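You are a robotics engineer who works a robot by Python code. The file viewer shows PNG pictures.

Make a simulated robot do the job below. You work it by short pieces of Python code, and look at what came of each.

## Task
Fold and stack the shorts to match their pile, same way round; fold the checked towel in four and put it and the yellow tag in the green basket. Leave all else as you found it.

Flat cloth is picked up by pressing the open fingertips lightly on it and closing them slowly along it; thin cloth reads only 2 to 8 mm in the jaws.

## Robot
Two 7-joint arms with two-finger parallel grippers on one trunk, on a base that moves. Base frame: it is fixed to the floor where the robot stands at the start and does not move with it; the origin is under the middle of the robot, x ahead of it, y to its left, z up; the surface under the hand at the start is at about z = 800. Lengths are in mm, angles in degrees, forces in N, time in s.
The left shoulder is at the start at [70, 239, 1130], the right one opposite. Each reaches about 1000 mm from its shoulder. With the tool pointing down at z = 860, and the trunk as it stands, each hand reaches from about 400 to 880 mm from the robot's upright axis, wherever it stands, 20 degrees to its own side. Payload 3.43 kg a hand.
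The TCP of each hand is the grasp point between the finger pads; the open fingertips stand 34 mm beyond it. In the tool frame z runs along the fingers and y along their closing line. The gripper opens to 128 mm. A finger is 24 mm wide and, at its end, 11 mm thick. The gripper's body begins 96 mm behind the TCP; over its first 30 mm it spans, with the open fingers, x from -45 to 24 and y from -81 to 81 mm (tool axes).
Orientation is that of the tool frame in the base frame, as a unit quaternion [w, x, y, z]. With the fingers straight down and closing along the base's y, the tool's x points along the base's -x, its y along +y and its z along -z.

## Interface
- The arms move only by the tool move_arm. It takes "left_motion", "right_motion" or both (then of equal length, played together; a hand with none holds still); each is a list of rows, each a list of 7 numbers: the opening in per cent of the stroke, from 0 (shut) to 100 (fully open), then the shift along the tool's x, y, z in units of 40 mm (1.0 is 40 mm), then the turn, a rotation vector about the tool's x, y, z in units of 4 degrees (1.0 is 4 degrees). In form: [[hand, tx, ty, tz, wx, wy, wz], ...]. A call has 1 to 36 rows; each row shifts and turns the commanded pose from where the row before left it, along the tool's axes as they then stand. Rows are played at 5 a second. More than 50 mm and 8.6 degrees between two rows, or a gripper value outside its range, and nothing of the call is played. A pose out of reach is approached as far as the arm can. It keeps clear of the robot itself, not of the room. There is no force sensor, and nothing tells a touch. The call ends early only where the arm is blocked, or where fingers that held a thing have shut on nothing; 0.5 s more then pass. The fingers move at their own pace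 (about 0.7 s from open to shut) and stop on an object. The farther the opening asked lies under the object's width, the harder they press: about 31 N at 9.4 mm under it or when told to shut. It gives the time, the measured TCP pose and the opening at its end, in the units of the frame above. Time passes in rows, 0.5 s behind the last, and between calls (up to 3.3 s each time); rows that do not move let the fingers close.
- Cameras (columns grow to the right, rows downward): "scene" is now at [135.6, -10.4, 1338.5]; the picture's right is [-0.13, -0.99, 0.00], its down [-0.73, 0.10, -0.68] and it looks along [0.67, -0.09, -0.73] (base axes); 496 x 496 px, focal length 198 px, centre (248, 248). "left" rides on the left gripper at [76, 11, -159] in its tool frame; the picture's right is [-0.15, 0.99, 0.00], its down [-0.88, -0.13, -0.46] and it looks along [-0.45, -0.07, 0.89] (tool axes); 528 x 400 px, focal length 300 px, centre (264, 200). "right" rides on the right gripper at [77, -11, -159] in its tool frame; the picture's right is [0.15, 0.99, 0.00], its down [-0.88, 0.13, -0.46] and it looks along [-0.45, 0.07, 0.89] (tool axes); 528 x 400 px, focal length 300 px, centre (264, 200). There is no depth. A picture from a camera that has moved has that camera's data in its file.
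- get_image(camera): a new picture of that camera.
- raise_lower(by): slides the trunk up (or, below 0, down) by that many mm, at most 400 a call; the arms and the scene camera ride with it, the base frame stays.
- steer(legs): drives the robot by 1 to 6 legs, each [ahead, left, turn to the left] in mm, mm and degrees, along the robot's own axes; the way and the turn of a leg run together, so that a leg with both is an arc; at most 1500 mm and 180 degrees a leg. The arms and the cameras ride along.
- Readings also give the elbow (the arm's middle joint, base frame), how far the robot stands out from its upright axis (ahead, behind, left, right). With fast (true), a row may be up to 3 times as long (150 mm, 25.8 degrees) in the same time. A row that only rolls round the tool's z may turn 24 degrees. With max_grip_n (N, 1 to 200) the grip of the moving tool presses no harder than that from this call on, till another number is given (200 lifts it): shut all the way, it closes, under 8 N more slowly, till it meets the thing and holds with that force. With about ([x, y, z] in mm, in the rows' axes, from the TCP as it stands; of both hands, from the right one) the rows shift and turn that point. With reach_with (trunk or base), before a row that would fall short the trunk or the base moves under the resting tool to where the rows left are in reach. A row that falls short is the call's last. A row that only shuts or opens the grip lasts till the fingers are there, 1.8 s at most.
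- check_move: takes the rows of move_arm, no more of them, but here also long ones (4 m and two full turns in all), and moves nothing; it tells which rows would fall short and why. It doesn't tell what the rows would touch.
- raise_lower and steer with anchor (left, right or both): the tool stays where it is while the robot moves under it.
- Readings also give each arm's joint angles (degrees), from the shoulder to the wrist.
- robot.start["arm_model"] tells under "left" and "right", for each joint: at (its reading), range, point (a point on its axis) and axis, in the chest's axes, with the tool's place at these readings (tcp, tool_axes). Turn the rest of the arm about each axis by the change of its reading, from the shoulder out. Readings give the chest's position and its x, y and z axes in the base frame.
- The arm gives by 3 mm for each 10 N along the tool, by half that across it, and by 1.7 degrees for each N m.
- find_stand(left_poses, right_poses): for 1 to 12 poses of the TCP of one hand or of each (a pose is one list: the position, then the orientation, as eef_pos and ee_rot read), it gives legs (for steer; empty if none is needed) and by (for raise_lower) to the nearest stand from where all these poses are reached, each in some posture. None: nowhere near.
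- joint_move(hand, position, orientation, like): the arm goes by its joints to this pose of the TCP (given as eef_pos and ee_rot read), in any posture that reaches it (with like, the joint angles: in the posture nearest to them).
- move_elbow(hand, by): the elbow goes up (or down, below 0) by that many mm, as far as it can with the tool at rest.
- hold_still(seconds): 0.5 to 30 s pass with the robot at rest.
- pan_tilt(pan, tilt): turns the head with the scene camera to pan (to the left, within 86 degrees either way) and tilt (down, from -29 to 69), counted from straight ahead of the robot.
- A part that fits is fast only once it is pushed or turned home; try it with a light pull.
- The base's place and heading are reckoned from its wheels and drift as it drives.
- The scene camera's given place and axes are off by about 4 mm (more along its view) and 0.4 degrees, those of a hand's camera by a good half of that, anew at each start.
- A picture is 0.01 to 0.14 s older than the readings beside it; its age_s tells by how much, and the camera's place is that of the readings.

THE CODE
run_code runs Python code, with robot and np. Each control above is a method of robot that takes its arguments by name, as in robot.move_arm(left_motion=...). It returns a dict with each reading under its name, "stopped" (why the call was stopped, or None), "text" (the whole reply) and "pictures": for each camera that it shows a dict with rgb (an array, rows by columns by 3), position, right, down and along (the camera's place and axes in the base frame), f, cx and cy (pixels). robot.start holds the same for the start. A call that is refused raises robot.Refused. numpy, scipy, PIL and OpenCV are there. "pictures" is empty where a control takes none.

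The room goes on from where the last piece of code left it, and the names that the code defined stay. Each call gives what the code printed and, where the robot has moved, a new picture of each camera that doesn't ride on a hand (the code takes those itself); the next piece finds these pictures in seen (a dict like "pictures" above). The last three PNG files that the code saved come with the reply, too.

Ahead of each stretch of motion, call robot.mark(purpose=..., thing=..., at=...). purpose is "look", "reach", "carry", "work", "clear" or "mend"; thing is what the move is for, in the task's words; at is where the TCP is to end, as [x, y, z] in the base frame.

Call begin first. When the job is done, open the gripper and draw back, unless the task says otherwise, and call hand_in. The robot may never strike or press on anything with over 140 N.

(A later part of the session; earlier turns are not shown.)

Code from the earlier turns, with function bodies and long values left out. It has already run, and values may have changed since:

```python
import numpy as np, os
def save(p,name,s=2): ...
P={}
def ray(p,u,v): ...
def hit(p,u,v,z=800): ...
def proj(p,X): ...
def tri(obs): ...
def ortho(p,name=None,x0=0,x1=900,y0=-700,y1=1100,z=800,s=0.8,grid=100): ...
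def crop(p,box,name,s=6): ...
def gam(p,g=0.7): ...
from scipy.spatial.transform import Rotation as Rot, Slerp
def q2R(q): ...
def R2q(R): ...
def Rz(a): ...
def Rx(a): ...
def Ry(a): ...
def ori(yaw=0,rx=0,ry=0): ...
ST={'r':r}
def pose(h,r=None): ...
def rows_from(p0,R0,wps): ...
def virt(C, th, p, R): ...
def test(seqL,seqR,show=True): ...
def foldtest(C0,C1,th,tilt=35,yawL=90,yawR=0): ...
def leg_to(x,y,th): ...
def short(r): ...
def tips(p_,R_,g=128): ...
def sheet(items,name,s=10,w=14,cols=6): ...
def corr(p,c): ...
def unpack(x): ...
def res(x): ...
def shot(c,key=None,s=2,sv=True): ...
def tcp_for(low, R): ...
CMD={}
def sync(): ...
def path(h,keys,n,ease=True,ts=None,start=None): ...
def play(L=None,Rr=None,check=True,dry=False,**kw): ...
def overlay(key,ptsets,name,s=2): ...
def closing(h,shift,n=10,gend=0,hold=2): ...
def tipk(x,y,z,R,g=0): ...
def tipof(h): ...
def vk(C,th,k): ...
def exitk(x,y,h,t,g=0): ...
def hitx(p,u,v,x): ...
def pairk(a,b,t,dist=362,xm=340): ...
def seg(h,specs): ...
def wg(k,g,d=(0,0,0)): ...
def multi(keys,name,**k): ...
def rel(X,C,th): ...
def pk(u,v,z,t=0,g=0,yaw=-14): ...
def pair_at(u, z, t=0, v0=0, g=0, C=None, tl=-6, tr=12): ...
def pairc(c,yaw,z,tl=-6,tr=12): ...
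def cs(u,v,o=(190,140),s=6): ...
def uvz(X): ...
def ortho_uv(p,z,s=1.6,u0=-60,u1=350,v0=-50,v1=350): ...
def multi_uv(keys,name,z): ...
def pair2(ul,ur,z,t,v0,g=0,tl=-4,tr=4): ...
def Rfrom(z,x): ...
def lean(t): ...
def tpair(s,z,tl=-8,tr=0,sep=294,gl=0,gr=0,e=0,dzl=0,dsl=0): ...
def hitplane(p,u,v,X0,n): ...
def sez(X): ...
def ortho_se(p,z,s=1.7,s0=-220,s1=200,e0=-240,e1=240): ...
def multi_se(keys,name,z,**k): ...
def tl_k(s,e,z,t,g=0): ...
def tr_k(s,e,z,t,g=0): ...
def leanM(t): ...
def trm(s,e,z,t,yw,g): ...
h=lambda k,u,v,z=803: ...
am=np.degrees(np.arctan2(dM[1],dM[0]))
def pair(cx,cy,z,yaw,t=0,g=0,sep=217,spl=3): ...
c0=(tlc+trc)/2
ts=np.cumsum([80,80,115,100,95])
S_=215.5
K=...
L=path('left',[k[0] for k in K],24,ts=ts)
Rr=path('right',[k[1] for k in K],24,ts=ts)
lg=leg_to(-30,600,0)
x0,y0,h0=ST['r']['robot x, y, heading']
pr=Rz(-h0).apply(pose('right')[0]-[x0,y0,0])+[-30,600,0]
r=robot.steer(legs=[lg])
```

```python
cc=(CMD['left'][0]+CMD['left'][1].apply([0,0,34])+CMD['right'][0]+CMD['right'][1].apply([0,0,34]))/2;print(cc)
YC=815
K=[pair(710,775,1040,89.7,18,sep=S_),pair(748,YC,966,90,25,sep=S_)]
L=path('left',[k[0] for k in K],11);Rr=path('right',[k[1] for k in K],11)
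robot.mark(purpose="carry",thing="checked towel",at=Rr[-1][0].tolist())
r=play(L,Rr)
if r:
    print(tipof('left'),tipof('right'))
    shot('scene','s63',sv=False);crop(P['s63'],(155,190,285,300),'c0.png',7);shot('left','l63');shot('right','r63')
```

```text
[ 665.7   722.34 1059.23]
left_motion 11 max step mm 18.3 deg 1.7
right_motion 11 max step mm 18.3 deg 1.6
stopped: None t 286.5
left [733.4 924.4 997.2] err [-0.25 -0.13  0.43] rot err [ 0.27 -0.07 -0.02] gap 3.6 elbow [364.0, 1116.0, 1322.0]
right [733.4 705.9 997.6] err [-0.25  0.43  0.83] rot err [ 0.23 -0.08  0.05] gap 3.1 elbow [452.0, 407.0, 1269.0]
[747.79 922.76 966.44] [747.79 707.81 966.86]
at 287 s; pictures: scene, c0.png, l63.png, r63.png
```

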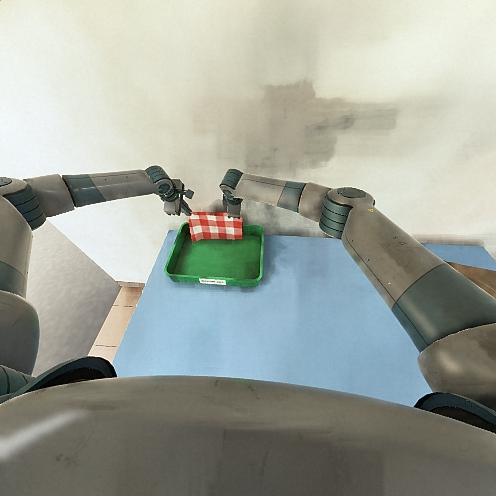

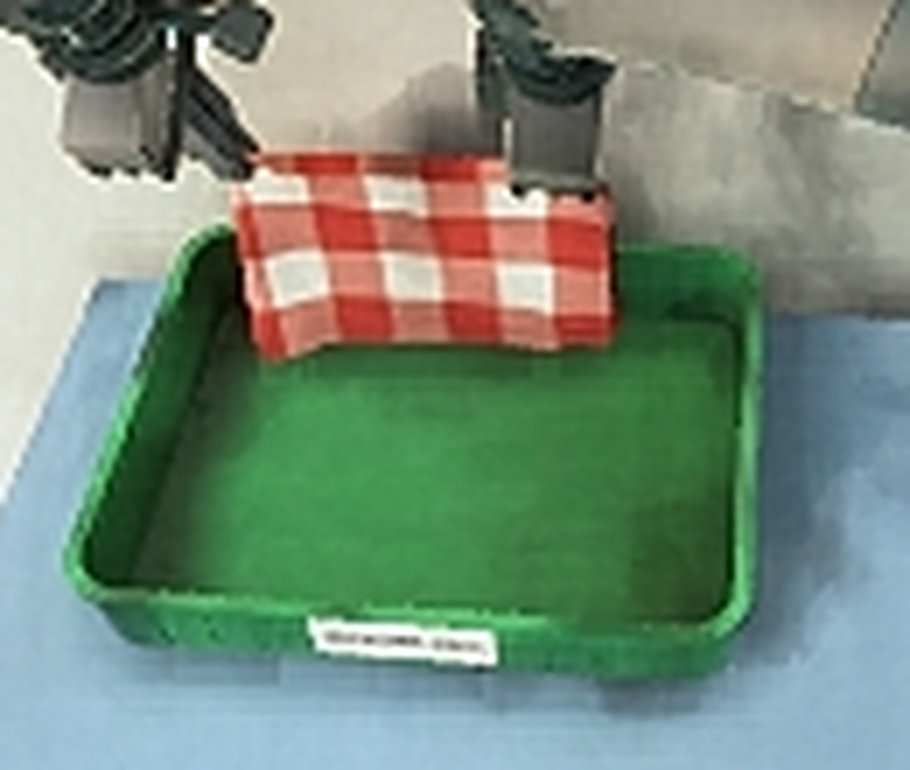

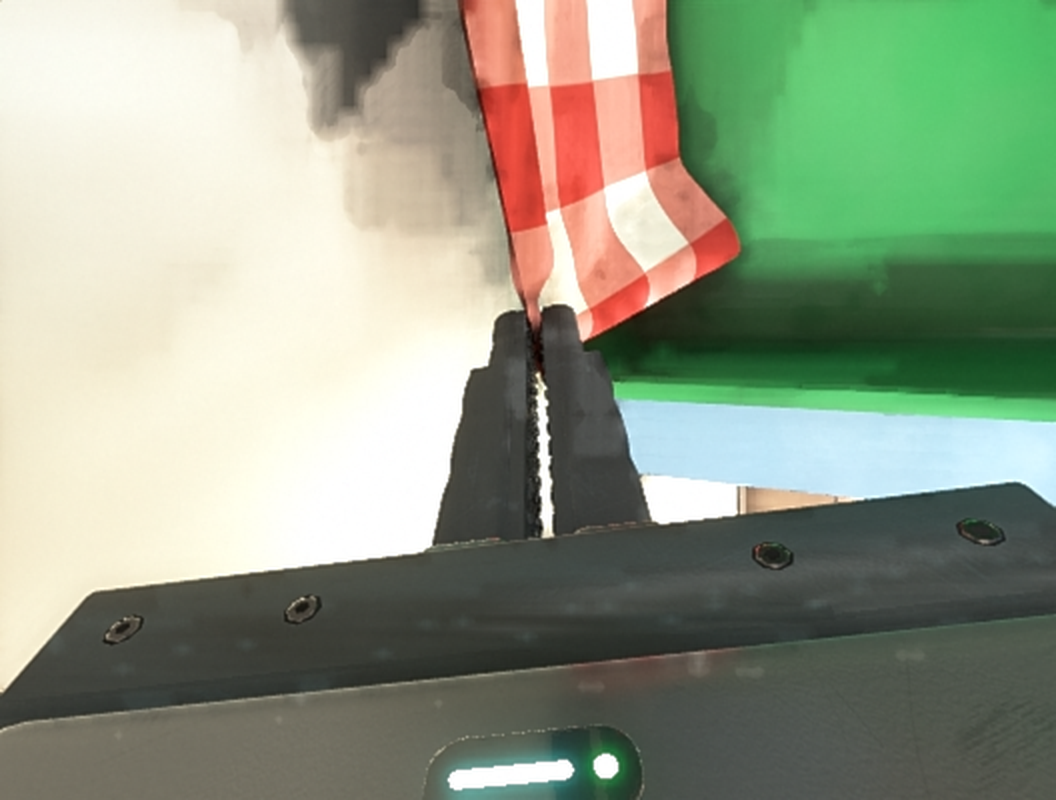

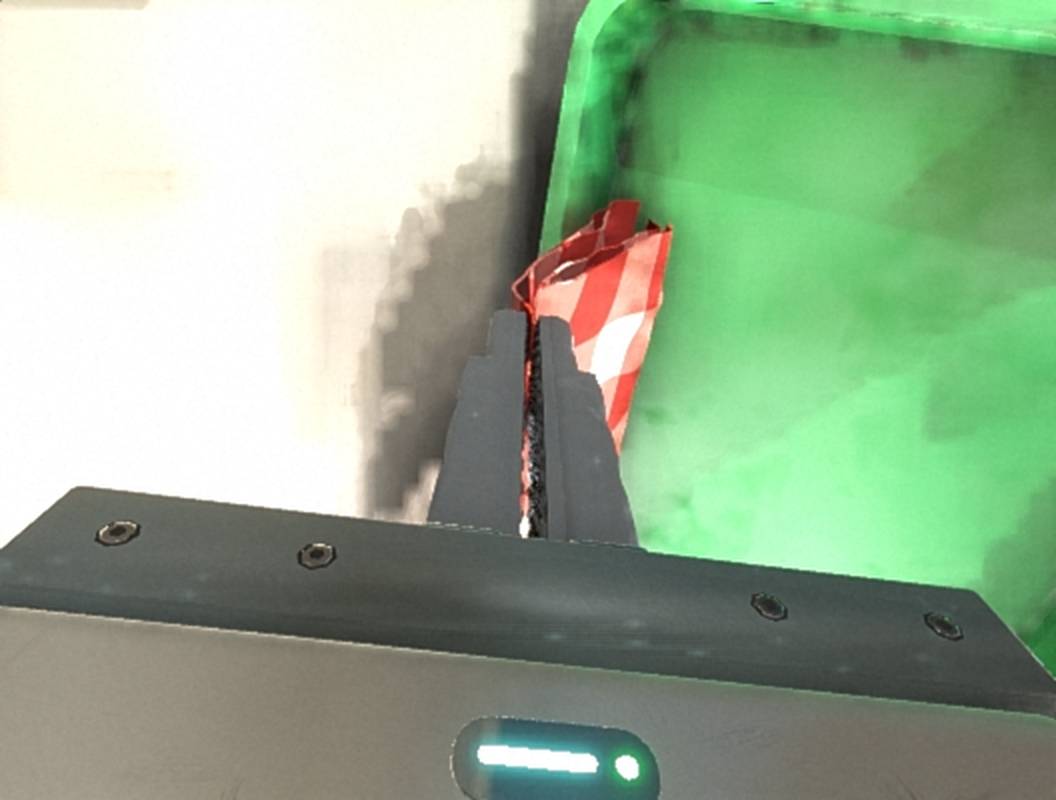

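```python
print('near wing, fold end',tri([(P['l63'],740/2,245/2),(P['s63'],155+270/7,190+362/7)]))
print('near wing, hem end',tri([(P['r63'],672/2,225/2),(P['s63'],155+610/7,190+347/7)]))
print('check junction',tri([(P['l63'],680/2,157/2),(P['s63'],155+333/7,190+343/7)]))
print('check junction2',tri([(P['l63'],672/2,72/2),(P['s63'],155+391/7,190+343/7)]))
```

```text
near wing, fold end (array([700.57, 925.7 , 819.39]), [array([0.1, 0.5]), array([ 0.1, -0. ])])
near wing, hem end (array([735.34, 688.57, 816.18]), [array([ 0.4, -0.9]), array([-0.2, -0.1])])
check junction (array([728.37, 884.12, 813.02]), [array([2. , 3.7]), array([ 0.8, -0.3])])
check junction2 (array([730.79, 843.82, 813.47]), [array([1.5, 2.3]), array([ 0.5, -0.2])])
at 287 s; pictures: none, as the robot has not moved
```

```python
K=[pair(x,YC,z,90,t,sep=S_) for x,z,t in [(761,965,33),(756,951,34),(716,945,34),(655,922,32),(562,820,30)]]
ts=np.cumsum([36,28,50,68,135])
L=path('left',[k[0] for k in K],24,ts=ts);Rr=path('right',[k[1] for k in K],24,ts=ts)
far=max((p+R.apply(np.array([[x,y,z] for x in(-45,24) for y in(-81,81) for z in(-96,-130)]+[[0,13,34],[0,-13,34]])))[:,0].max() for p,R,g in L+Rr);print('far',far)
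robot.mark(purpose="carry",thing="checked towel",at=Rr[-1][0].tolist())
r=play(L,Rr)
if r:
    print(tipof('left'),tipof('right'))
    shot('scene','s64',sv=False);crop(P['s64'],(155,190,285,300),'c0.png',7);shot('left','l64');shot('right','r64')
```

```text
far 771.6811830576742
left_motion 24 max step mm 17.1 deg 2.5
right_motion 24 max step mm 17.1 deg 2.5
stopped: None t 292.7
left [544.4 925.  849.7] err [-0.62  0.47  0.3 ] rot err [-0.03 -0.26 -0.29] gap 3.6 elbow [223.0, 1176.0, 1187.0]
right [544.8 706.1 850.4] err [-0.22  0.63  1.  ] rot err [-0.12 -0.18 -0.09] gap 3.1 elbow [409.0, 370.0, 1159.0]
[561.5  923.12 820.37] [561.87 707.79 821.04]
at 293 s; pictures: scene, c0.png, l64.png, r64.png
```

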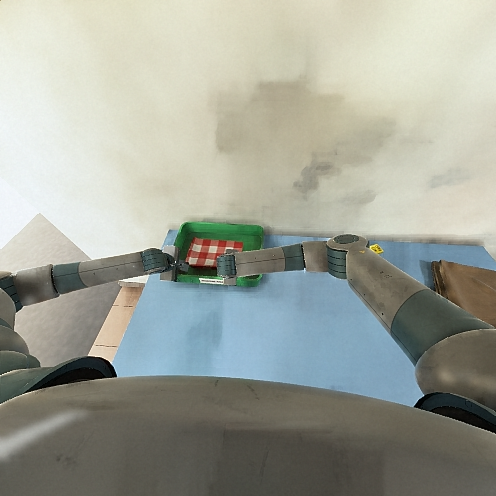

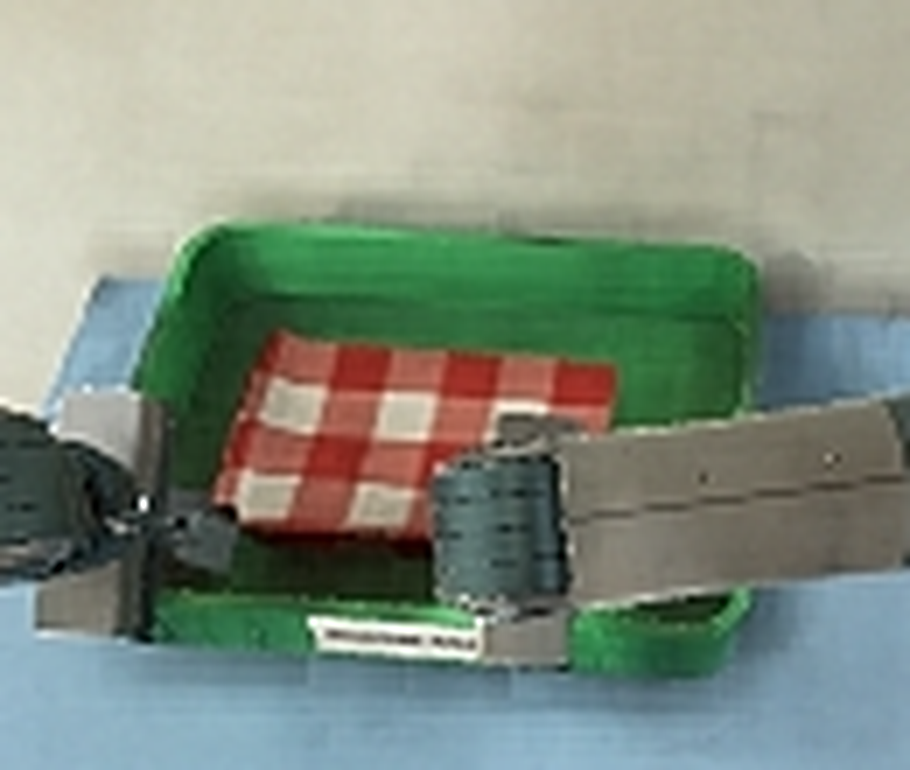

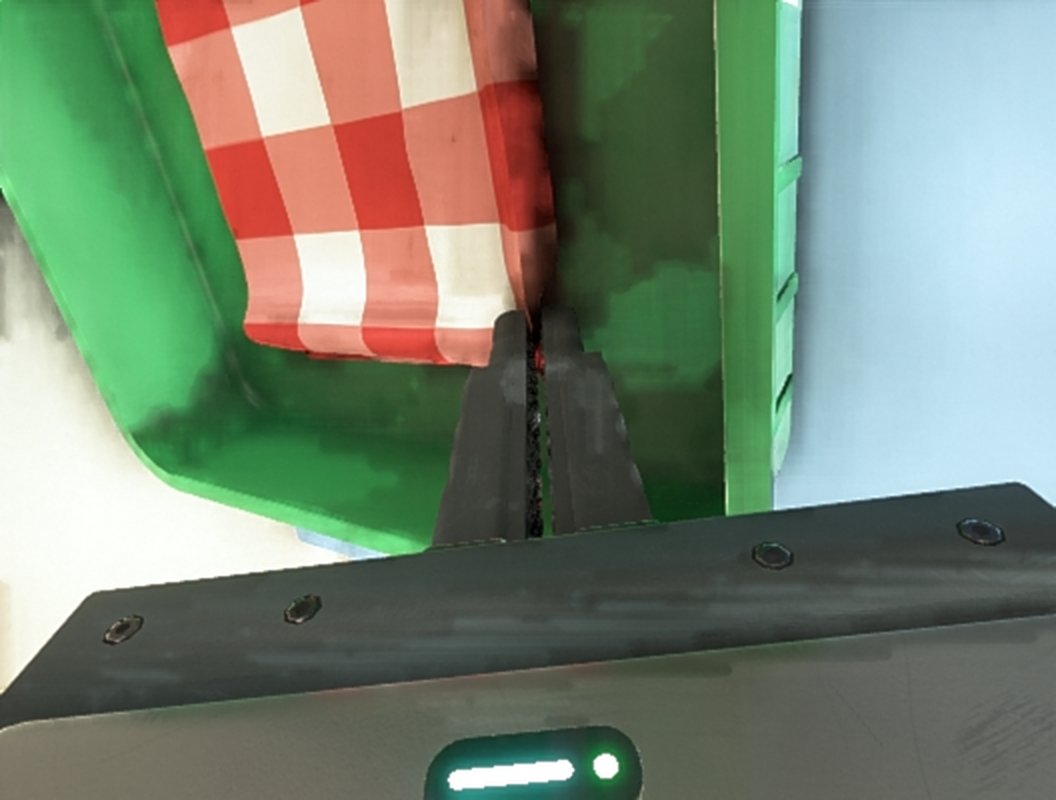

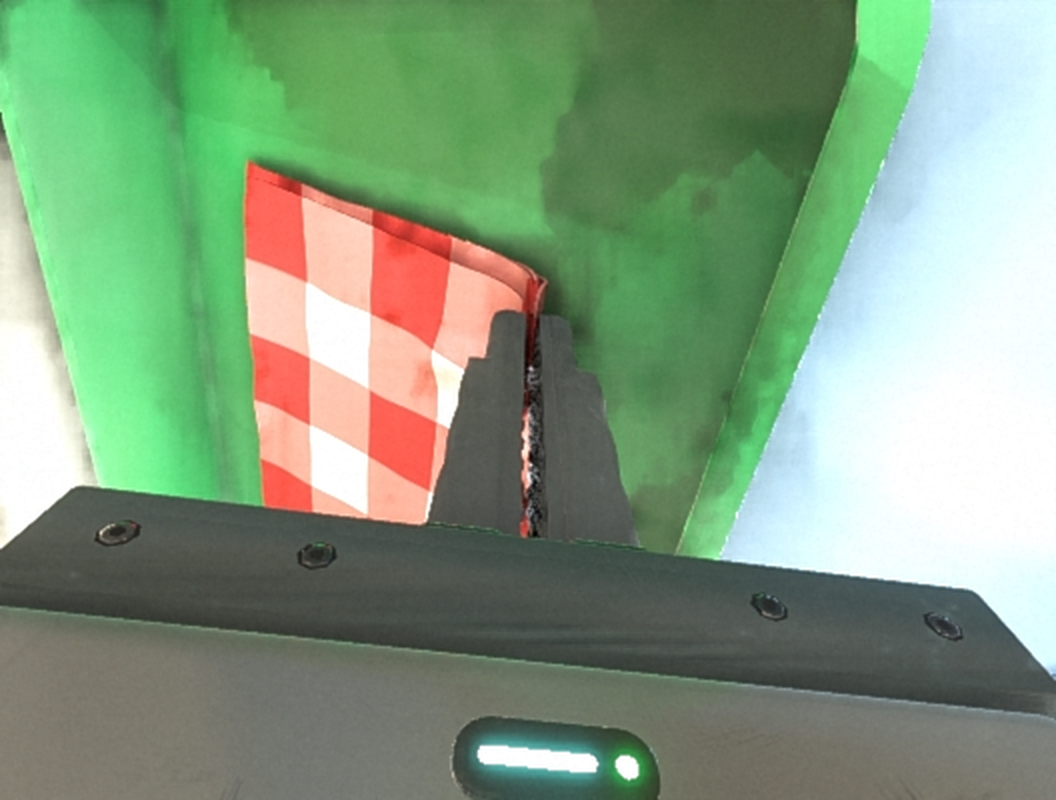

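```python
K0=[pair(562-0.5*i,YC,820+0.3*i,90,30,g=28*i/3,sep=S_) for i in(1,2,3)]
L=[k[0] for k in K0];Rr=[k[1] for k in K0]
K=[pair(537,YC,851,90,30,g=28,sep=S_),pair(510,YC,925,90,24,g=30,sep=S_+15),pair(495,YC,965,90,18,g=34,sep=S_+30)]
L+=path('left',[k[0] for k in K],11,start=L[-1],ts=[55,135,180]);Rr+=path('right',[k[1] for k in K],11,start=Rr[-1],ts=[55,135,180])
def rimclear(seq):
    m=1e9
    for p,R,g in seq:
        for zz in np.arange(-96,35,2.):
            th=11 if zz>5 else 17
            for sy in(-1,1):
                q=p+R.apply([0,sy*(g/2+th),zz])
                if q[2]<874: m=min(m,q[0]-485)
    return m
print(rimclear(L),rimclear(Rr))
robot.mark(purpose="clear",thing="checked towel",at=Rr[-1][0].tolist())
r=play(L,Rr)
if r:
    shot('scene','s65',sv=False);shot('left','l65');shot('right','r65');multi(['s65','l65','r65'],'o.png',x0=460,x1=810,y0=570,y1=1010,z=810,s=1.5,grid=50)
```

```text
3.457202585378468 3.457202585378468
left_motion 14 max step mm 22.6 deg 2.3
right_motion 14 max step mm 22.6 deg 2.3
stopped: None t 296.4
left [483.7 940.  997.6] err [-0.81  0.47  0.31] rot err [ 0.18 -0.32 -0.31] gap 32.5 elbow [206.0, 1218.0, 1273.0]
right [483.4 690.8 998.1] err [-1.11  0.33  0.81] rot err [ 0.09 -0.08  0.19] gap 34.4 elbow [442.0, 339.0, 1227.0]
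at 296 s; pictures: scene, l65.png, r65.png, o.png
```

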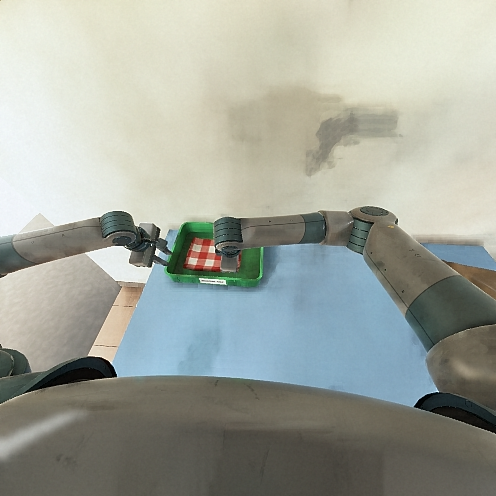

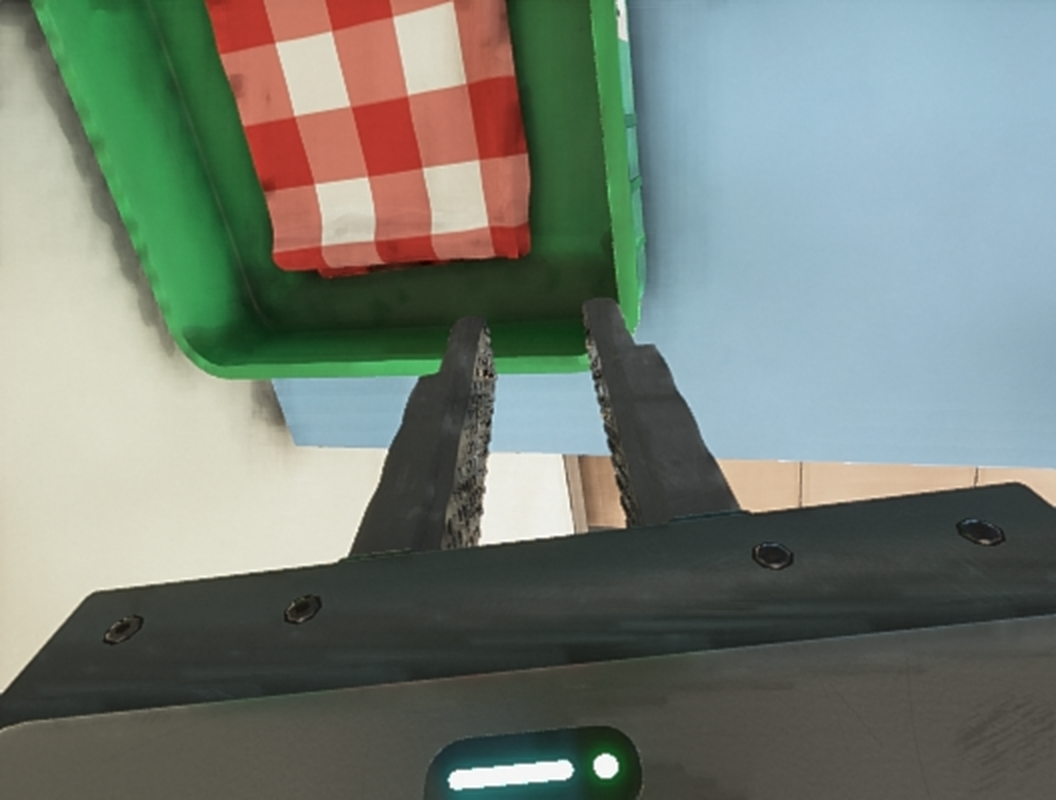

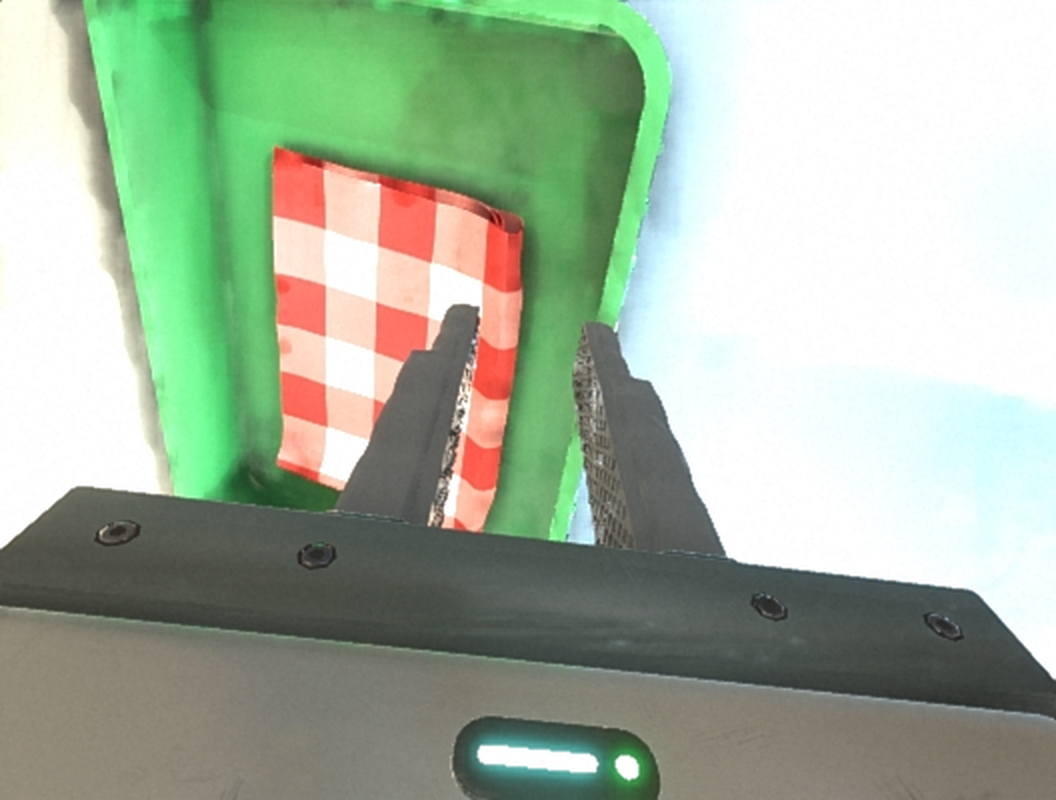

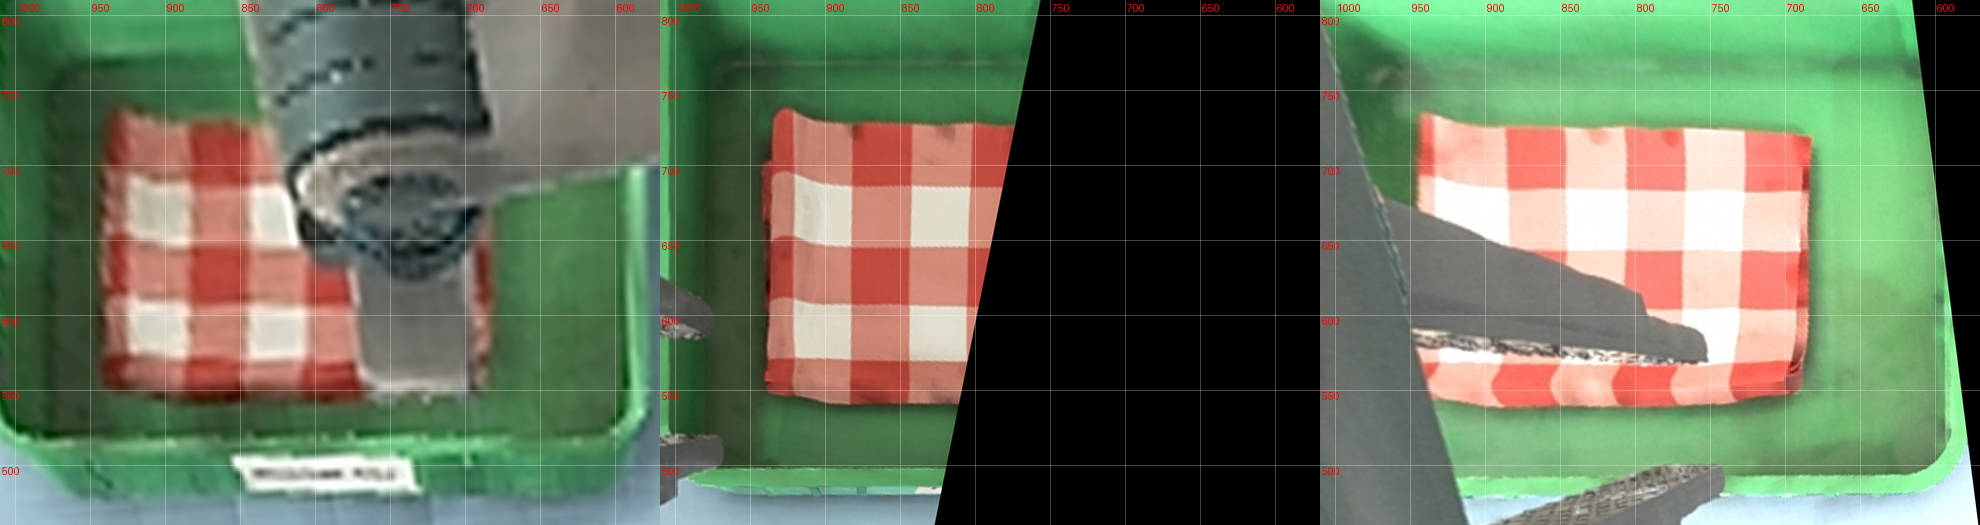

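```python
multi(['s62','s64','s58'],'o.png',x0=640,x1=820,y0=-40,y1=140,z=812,s=3,grid=20)
crop(P['s62'],(355,235,395,265),'c0.png',20)
ks2=[k for k in P if k[0] in 'lr' and (lambda uv,d:(0<uv[0]<528 and 0<uv[1]<260 and d>0))(proj(P[k],np.array([[720,54,812.]]))[0],(np.array([720,54,812.])-P[k]['position'])@P[k]['along'])]
print([(k,round(np.linalg.norm(P[k]['position']-[720,54,812]))) for k in ks2])
```

```text
[('r12', 337), ('r13', 365), ('l19', 553), ('r19', 665), ('l24', 377)]
at 296 s; pictures: o.png, c0.png
```

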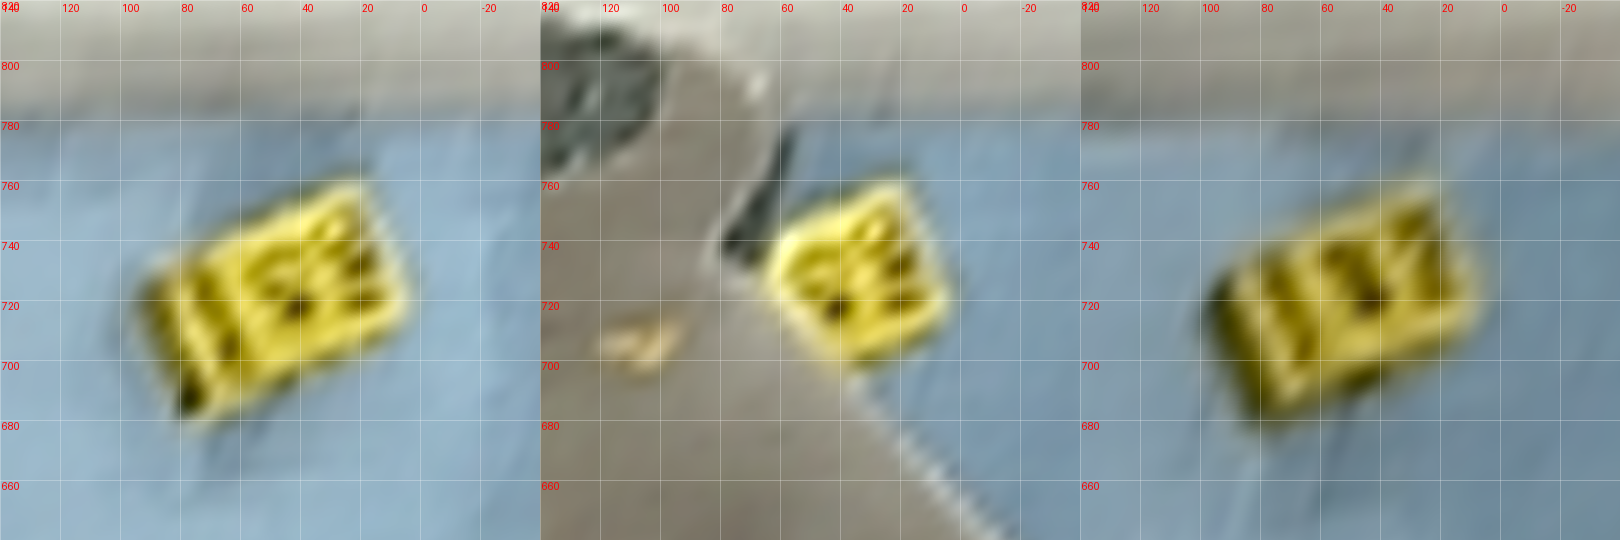

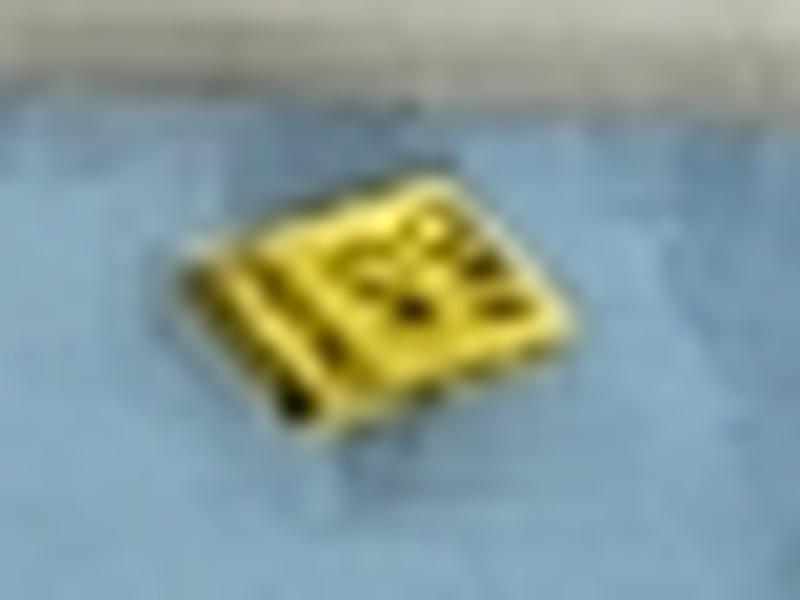

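```python
def Rtag(yaw,t): return Rot.from_rotvec(np.radians(-t)*Rz(yaw).apply([0,1,0]))*ori(yaw)
RT_=Rtag(25,12);tc=np.array([722,46,805.]);ax_=RT_.apply([0,0,1]);print(ax_)
Rr=path('right',[tipk(560,450,985,Slerp([0,1],Rot.concatenate([CMD['right'][1],RT_]))(0.4),62),tipk(675,110,935,Slerp([0,1],Rot.concatenate([CMD['right'][1],RT_]))(0.92),94),tipk(*(tc-75*ax_),RT_,96)],22)
lk=CMD['left']
L=path('left',[tipk(400,925,1030,Ry(-12)*ori(75),60)],12);L+=[L[-1]]*10
tx=test(L+[L[-1]],Rr+[tipk(*tc,RT_,96)])['text']
if 'every row' in tx:
    robot.mark(purpose="reach",thing="yellow tag",at=(tc-34*ax_).tolist())
    r=play(L,Rr)
    if r:
        print(r['chest position'],r['right_joint angles'])
        shot('scene','s66');shot('right','r66')
```

```text
[ 0.19  0.09 -0.98]
right hand would fall short: row 23 (row 23: the arm is stretched; short by 13.0 mm and 0.0 degrees; the last pose is in reach with the trunk moved by -50.0 mm; with reach_with the robot looks for a place from which the rows are in reach)
at 296 s; pictures: scene
```

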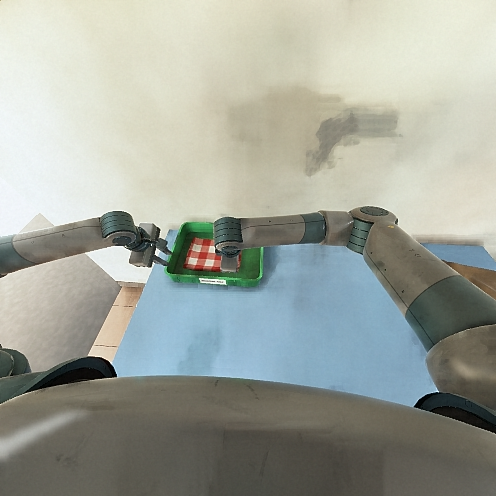

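```python
RT_=Rtag(25,14);ax_=RT_.apply([0,0,1]);SLp=Slerp([0,1],Rot.concatenate([CMD['right'][1],RT_]))
Rr=path('right',[tipk(570,420,990,SLp(0.45),64),tipk(*(tc-72*ax_+[0,0,100]),RT_,96)],20)
L=path('left',[tipk(410,925,1090,Ry(-12)*ori(78),60)],13);L+=[L[-1]]*7
tx=test(L+[L[-1]],Rr+[tipk(*(tc+[0,0,100]),RT_,96)])['text']
if 'every row' in tx:
    robot.mark(purpose="reach",thing="yellow tag",at=(tc-34*ax_).tolist())
    r=play(L,Rr)
    if r:
        r=robot.raise_lower(by=-100);ST['r']=r;short(r);sync()
        print(r['chest position'],r['right_joint angles'])
        shot('scene','s66',sv=False);shot('right','r66')
```

```text
every row is in reach
left_motion 20 max step mm 15.3 deg 1.4
right_motion 20 max step mm 45.6 deg 4.6
stopped: None t 301.8
left [ 402.8  925.3 1123.4] err [-0.13  0.3   0.14] rot err [ 0.04 -0.24 -0.15] gap 60.5 elbow [204.1, 1230.0, 1327.0]
right [ 698.    35.3 1007.8] err [-0.76  0.14 -0.05] rot err [ 0.19 -0.08  0.15] gap 96.6 elbow [307.0, 32.0, 1282.0]
stopped None | time_s 303.7 | left_eef_pos [402.2, 925.9, 1023.9] | left_ee_rot [0.083, -0.625, 0.774, -0.067] | left_finger_gap 60.5 | right_eef_pos [697.6, 35.2, 908.5] | right_ee_rot [0.12, -0.216, 0.969, 0.028] | right_finger_gap 96.6 | robot x, y, heading [-28.4, 593.7, -0.7] | chest position [-24.1, 594.8, 1275.4] | left_elbow [203.0, 1230.0, 1228.0] | right_elbow [307.0, 32.0, 1184.0] | 
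[-24.1, 594.8, 1275.4] [69.3, 52.2, -72.7, 56.1, 85.2, -70.5, -24.6]
at 304 s; pictures: scene, r66.png
```

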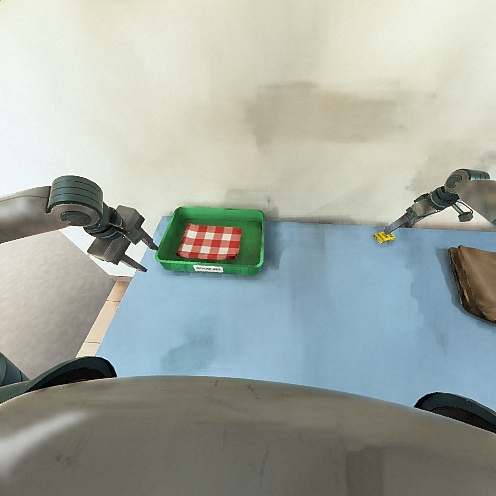

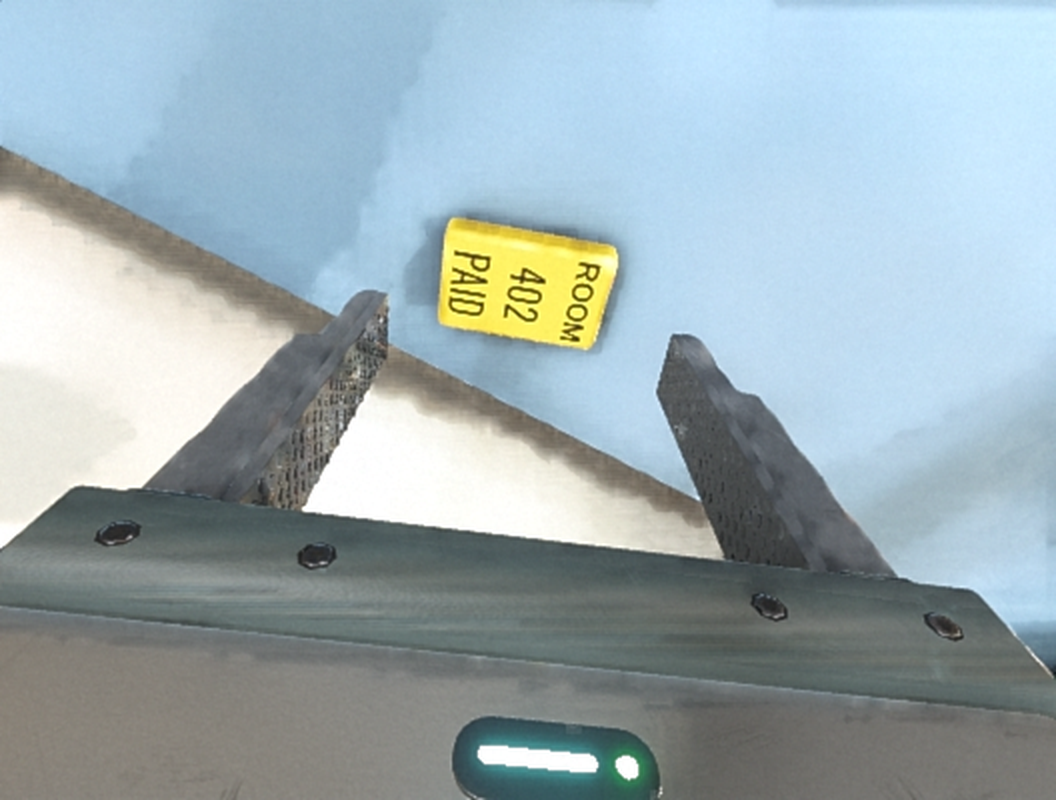

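```python
crop(P['r66'],(205,98,325,185),'c0.png',9)
for z in (808,812):
    C4=np.array([hit(P['r66'],u/2,v/2,z) for u,v in [(447,231),(618,260),(593,351),(437,324)]])
    print(z,C4.mean(0),[round(np.linalg.norm(C4[i]-C4[(i+1)%4]),1) for i in range(4)],np.degrees(np.arctan2(*(C4[1]-C4[0]+C4[2]-C4[3])[1::-1])))
B=[hit(P['r66'],u/2,v/2,800) for u,v in [(452,217),(616,246)]];print(B)
print('wall foot',hit(P['r66'],390/2,345/2,800),hit(P['r66'],700/2,497/2,800))
print(tri([(P['r66'],524/2,291/2),(P['s62'],355+385/20,235+300/20)]))
```

```text
808 [724.12  46.91 808.  ] [np.float64(74.8), np.float64(49.9), np.float64(76.8), np.float64(48.4)] 113.42512603204045
812 [722.    45.72 812.  ] [np.float64(73.5), np.float64(49.1), np.float64(75.5), np.float64(47.6)] 113.42512603204045
[array([713.87,   2.44, 800.  ]), array([684.55,  69.31, 800.  ])]
wall foot [792.23   9.1  800.  ] [787.89 219.61 800.  ]
(array([721.51,  45.19, 810.34]), [array([-0.,  0.]), array([0., 0.])])
at 304 s; pictures: c0.png
```

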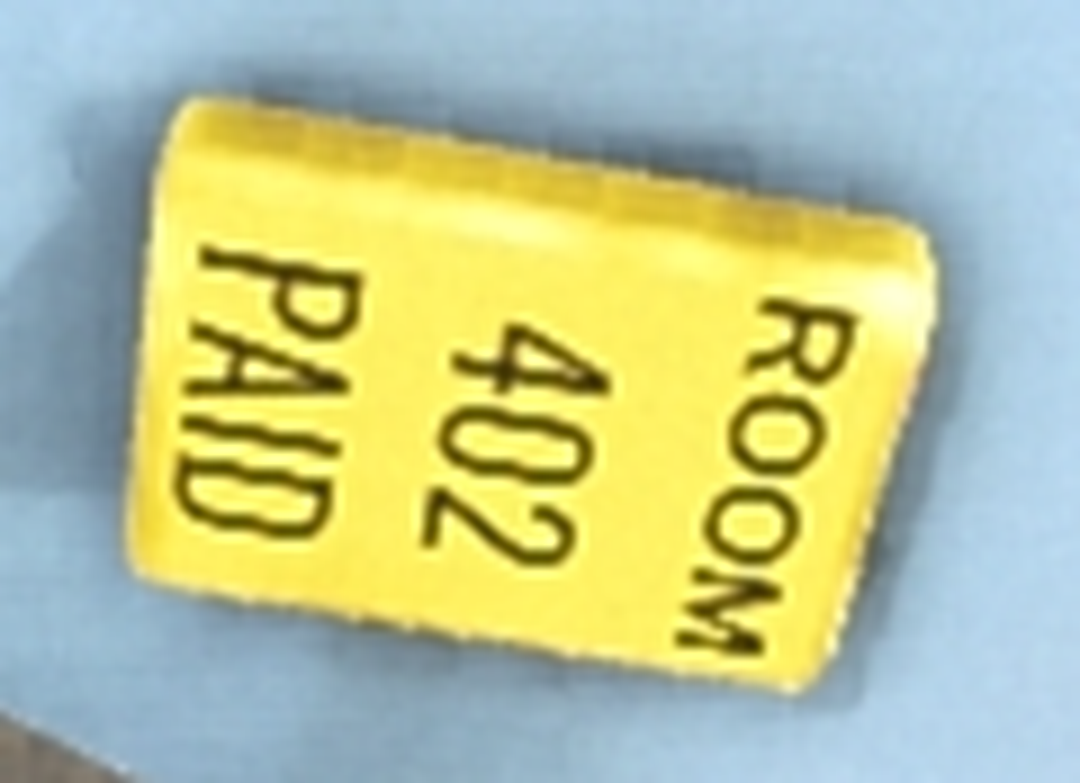

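```python
RT_=Rtag(23.4,13);dd=Rz(23.4).apply([1,0,0]);tg=np.array([722,45.7,804.3])+2.5*dd
Rr=path('right',[tipk(*tg,RT_,92)],7)
Rr+=[tipk(*tg,RT_,60),tipk(*tg,RT_,0)]
robot.mark(purpose="reach",thing="yellow tag",at=Rr[-1][0].tolist())
r=play(None,Rr,max_grip_n=15)
shot('right','r67');print(tipof('right'))
```

```text
right_motion 9 max step mm 14.0 deg 0.4
stopped: None t 315.2
left [ 401.2  927.8 1022.9] err [-1.   1.9 -1. ] rot err [-0.09 -0.07 -0.01] gap 60.5 elbow [204.0, 1230.0, 1227.0]
right [718.2  46.6 850.7] err [ 0.92  2.94 13.27] rot err [ 1.49  0.29 -0.11] gap 69.4 elbow [345.0, 80.0, 1153.0]
[725.06  50.48 817.63]
at 315 s; pictures: scene, r67.png
```

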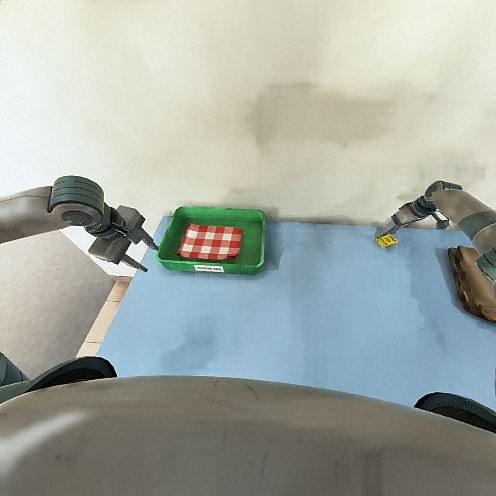

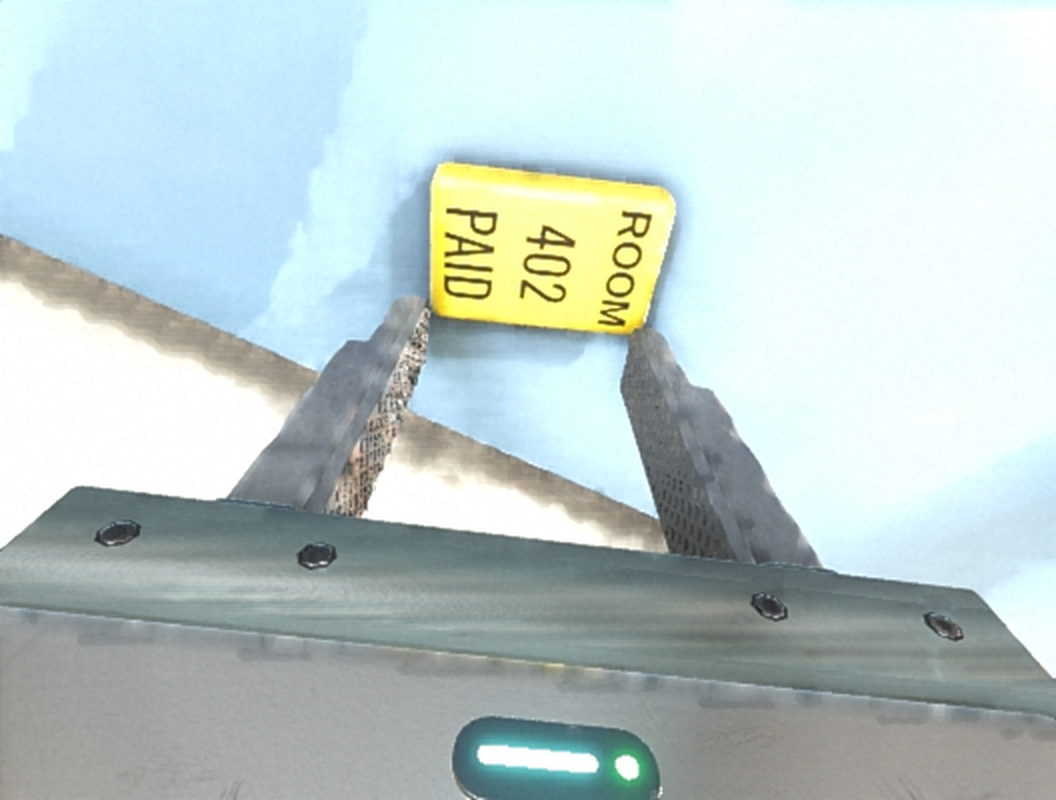

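```python
shot('right','r68',sv=False);shot('scene','s68',sv=False);crop(gam(P['r68'],1.5),(185,70,355,210),'c0.png',6);crop(P['s68'],(365,200,435,260),'c1.png',12)
for z in (812,816,820):
    C4=np.array([hit(P['r67'],u/2,v/2,z) for u,v in [(430,185),(677,210),(640,336),(429,315)]])
    print(z,C4.round(0).tolist(),C4.mean(0),[round(np.linalg.norm(C4[i]-C4[(i+1)%4]),1) for i in range(4)],np.degrees(np.arctan2(*(C4[1]-C4[0]+C4[2]-C4[3])[1::-1])))
p,R=pose('right');print(tips(p,R,69.4).round(1))
print('body far x',(p+R.apply(np.array([[x,y,z] for x in(-45,24) for y in(-81,81) for z in(-96,-126)])))[:,0].max())
print(ST['r']['text'])
```

```text
812 [[694.0, -3.0, 812.0], [661.0, 65.0, 812.0], [704.0, 85.0, 812.0], [736.0, 17.0, 812.0]] [698.55  40.88 812.  ] [np.float64(75.3), np.float64(46.8), np.float64(74.9), np.float64(45.9)] 115.62860947760372
816 [[692.0, -3.0, 816.0], [660.0, 63.0, 816.0], [702.0, 82.0, 816.0], [733.0, 16.0, 816.0]] [696.8  39.7 816. ] [np.float64(73.6), np.float64(45.8), np.float64(73.2), np.float64(44.9)] 115.62860947760375
820 [[691.0, -3.0, 820.0], [659.0, 62.0, 820.0], [700.0, 80.0, 820.0], [730.0, 15.0, 820.0]] [695.05  38.52 820.  ] [np.float64(71.9), np.float64(44.7), np.float64(71.5), np.float64(43.8)] 115.6286094776037
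[[728.   14.1 814. ]
 [732.4   4.  813.7]
 [749.5  23.2 819.5]
 [753.9  13.1 819.2]
 [700.6  77.8 815.8]
 [696.2  87.9 816. ]
 [722.1  86.9 821.3]
 [717.7  97.  821.6]]
body far x 771.1812810078935
time_s: 315.2
left_eef_pos: [401.2, 927.8, 1022.9]
left_ee_rot: [0.083, -0.625, 0.774, -0.068]
left_finger_gap: 60.5
left_joint angles: [68.5, 72.0, -69.6, 142.6, 74.3, -90.8, 147.1]
left_elbow: [204.0, 1230.0, 1227.0]
right_eef_pos: [718.2, 46.6, 850.7]
right_ee_rot: [0.111, -0.199, 0.973, 0.036]
right_finger_gap: 69.4
right_joint angles: [66.6, 43.3, -71.2, 40.2, 85.6, -67.8, -30.9]
right_elbow: [345.0, 80.0, 1153.0]
right joints allow a turn about the tool's z of: [200.0, -140.0]
trunk travel left (down, up): [-756.0, 184.0]
robot x, y, heading: [-28.4, 593.7, -0.7]
stands out: [790.0, 300.0, 710.0, 620.0]
chest position: [-26.9, 597.4, 1275.5]
chest axes: [[0.9999, -0.0122, -0.0009], [0.0122, 0.9999, -0.0018], [0.0009, 0.0018, 1.0]]
head pan, tilt: [5.1, 52.1]
at 317 s; pictures: c0.png, c1.png
```

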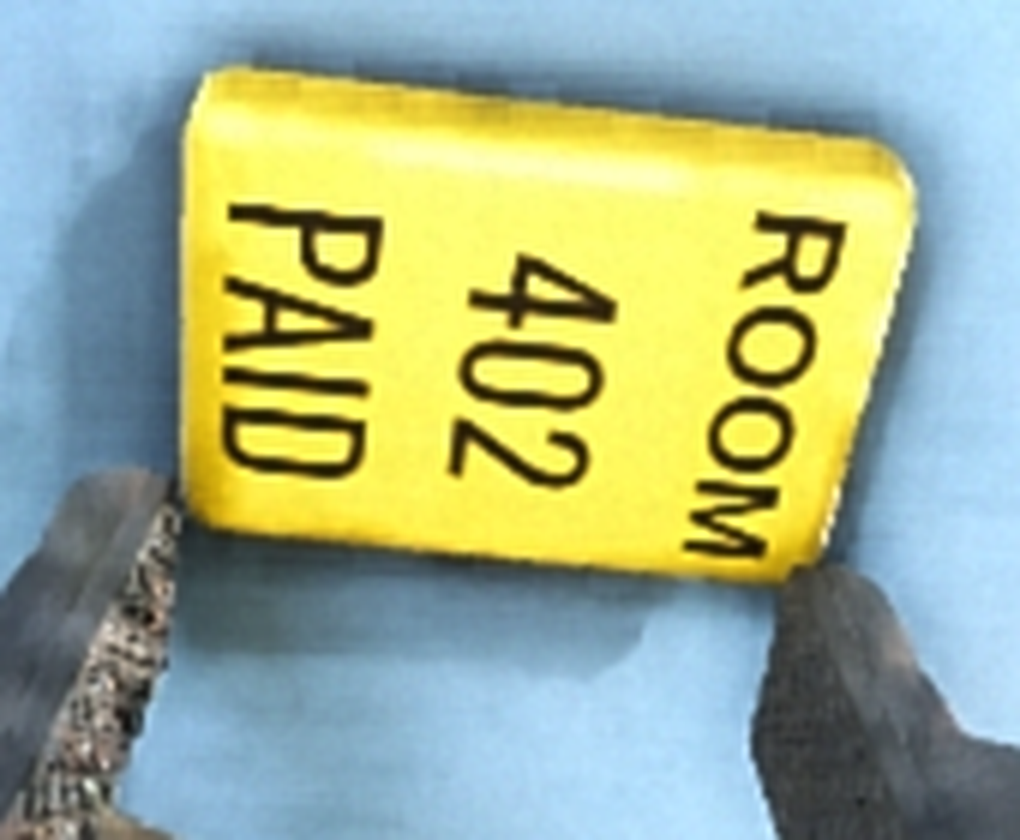

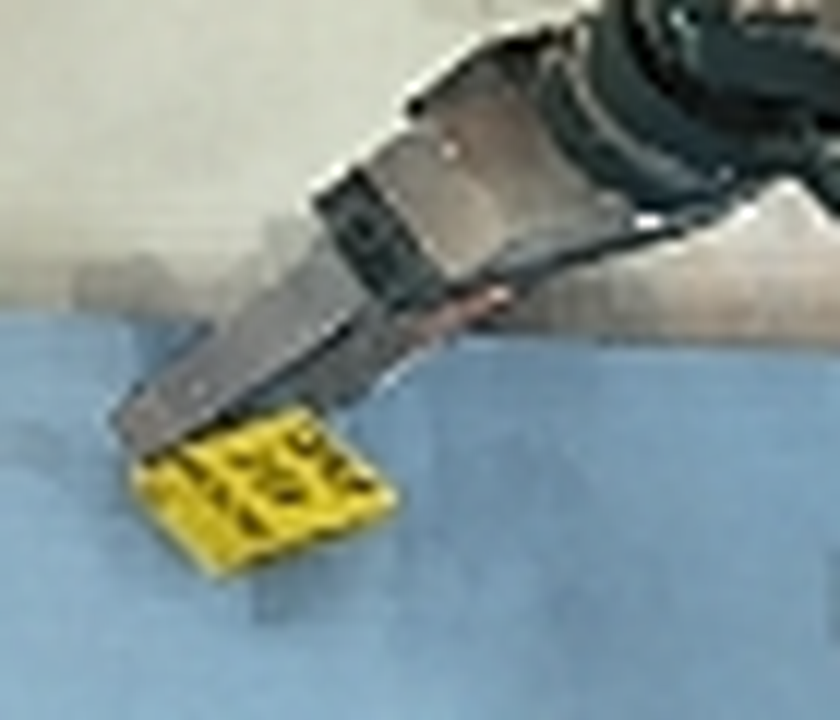

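```python
RT_=Rtag(25.6,12);dd=Rz(25.6).apply([1,0,0]);tg2=np.array([698,40.5,804.8])+2*dd
t0=tipof('right')
Rr=[tipk(tg[0],tg[1]+1,815,CMD['right'][1],70),tipk(tg[0],tg[1]+2,826,CMD['right'][1],72),tipk(tg[0]-2,tg[1]+1,832,CMD['right'][1],84)]
Rr+=path('right',[tipk(tg2[0]+4,tg2[1]+1,832,RT_,102),tipk(tg2[0],tg2[1],820,RT_,102),tipk(*tg2,RT_,102)],8,start=Rr[-1])
robot.mark(purpose="mend",thing="yellow tag",at=Rr[-1][0].tolist())
r=play(None,Rr)
shot('right','r69');print(tipof('right'))
```

```text
right_motion 11 max step mm 11.0 deg 0.9
stopped: None t 320.0
left [ 402.4  925.8 1023.1] err [ 0.2 -0.1 -0.8] rot err [0. 0. 0.] gap 60.5 elbow [203.0, 1230.0, 1228.0]
right [694.2  38.9 837.8] err [ 0.77  0.59 -0.26] rot err [-0.02 -0.01  0.07] gap 102.5 elbow [320.0, 55.0, 1152.0]
[700.58  41.95 804.54]
at 320 s; pictures: scene, r69.png
```

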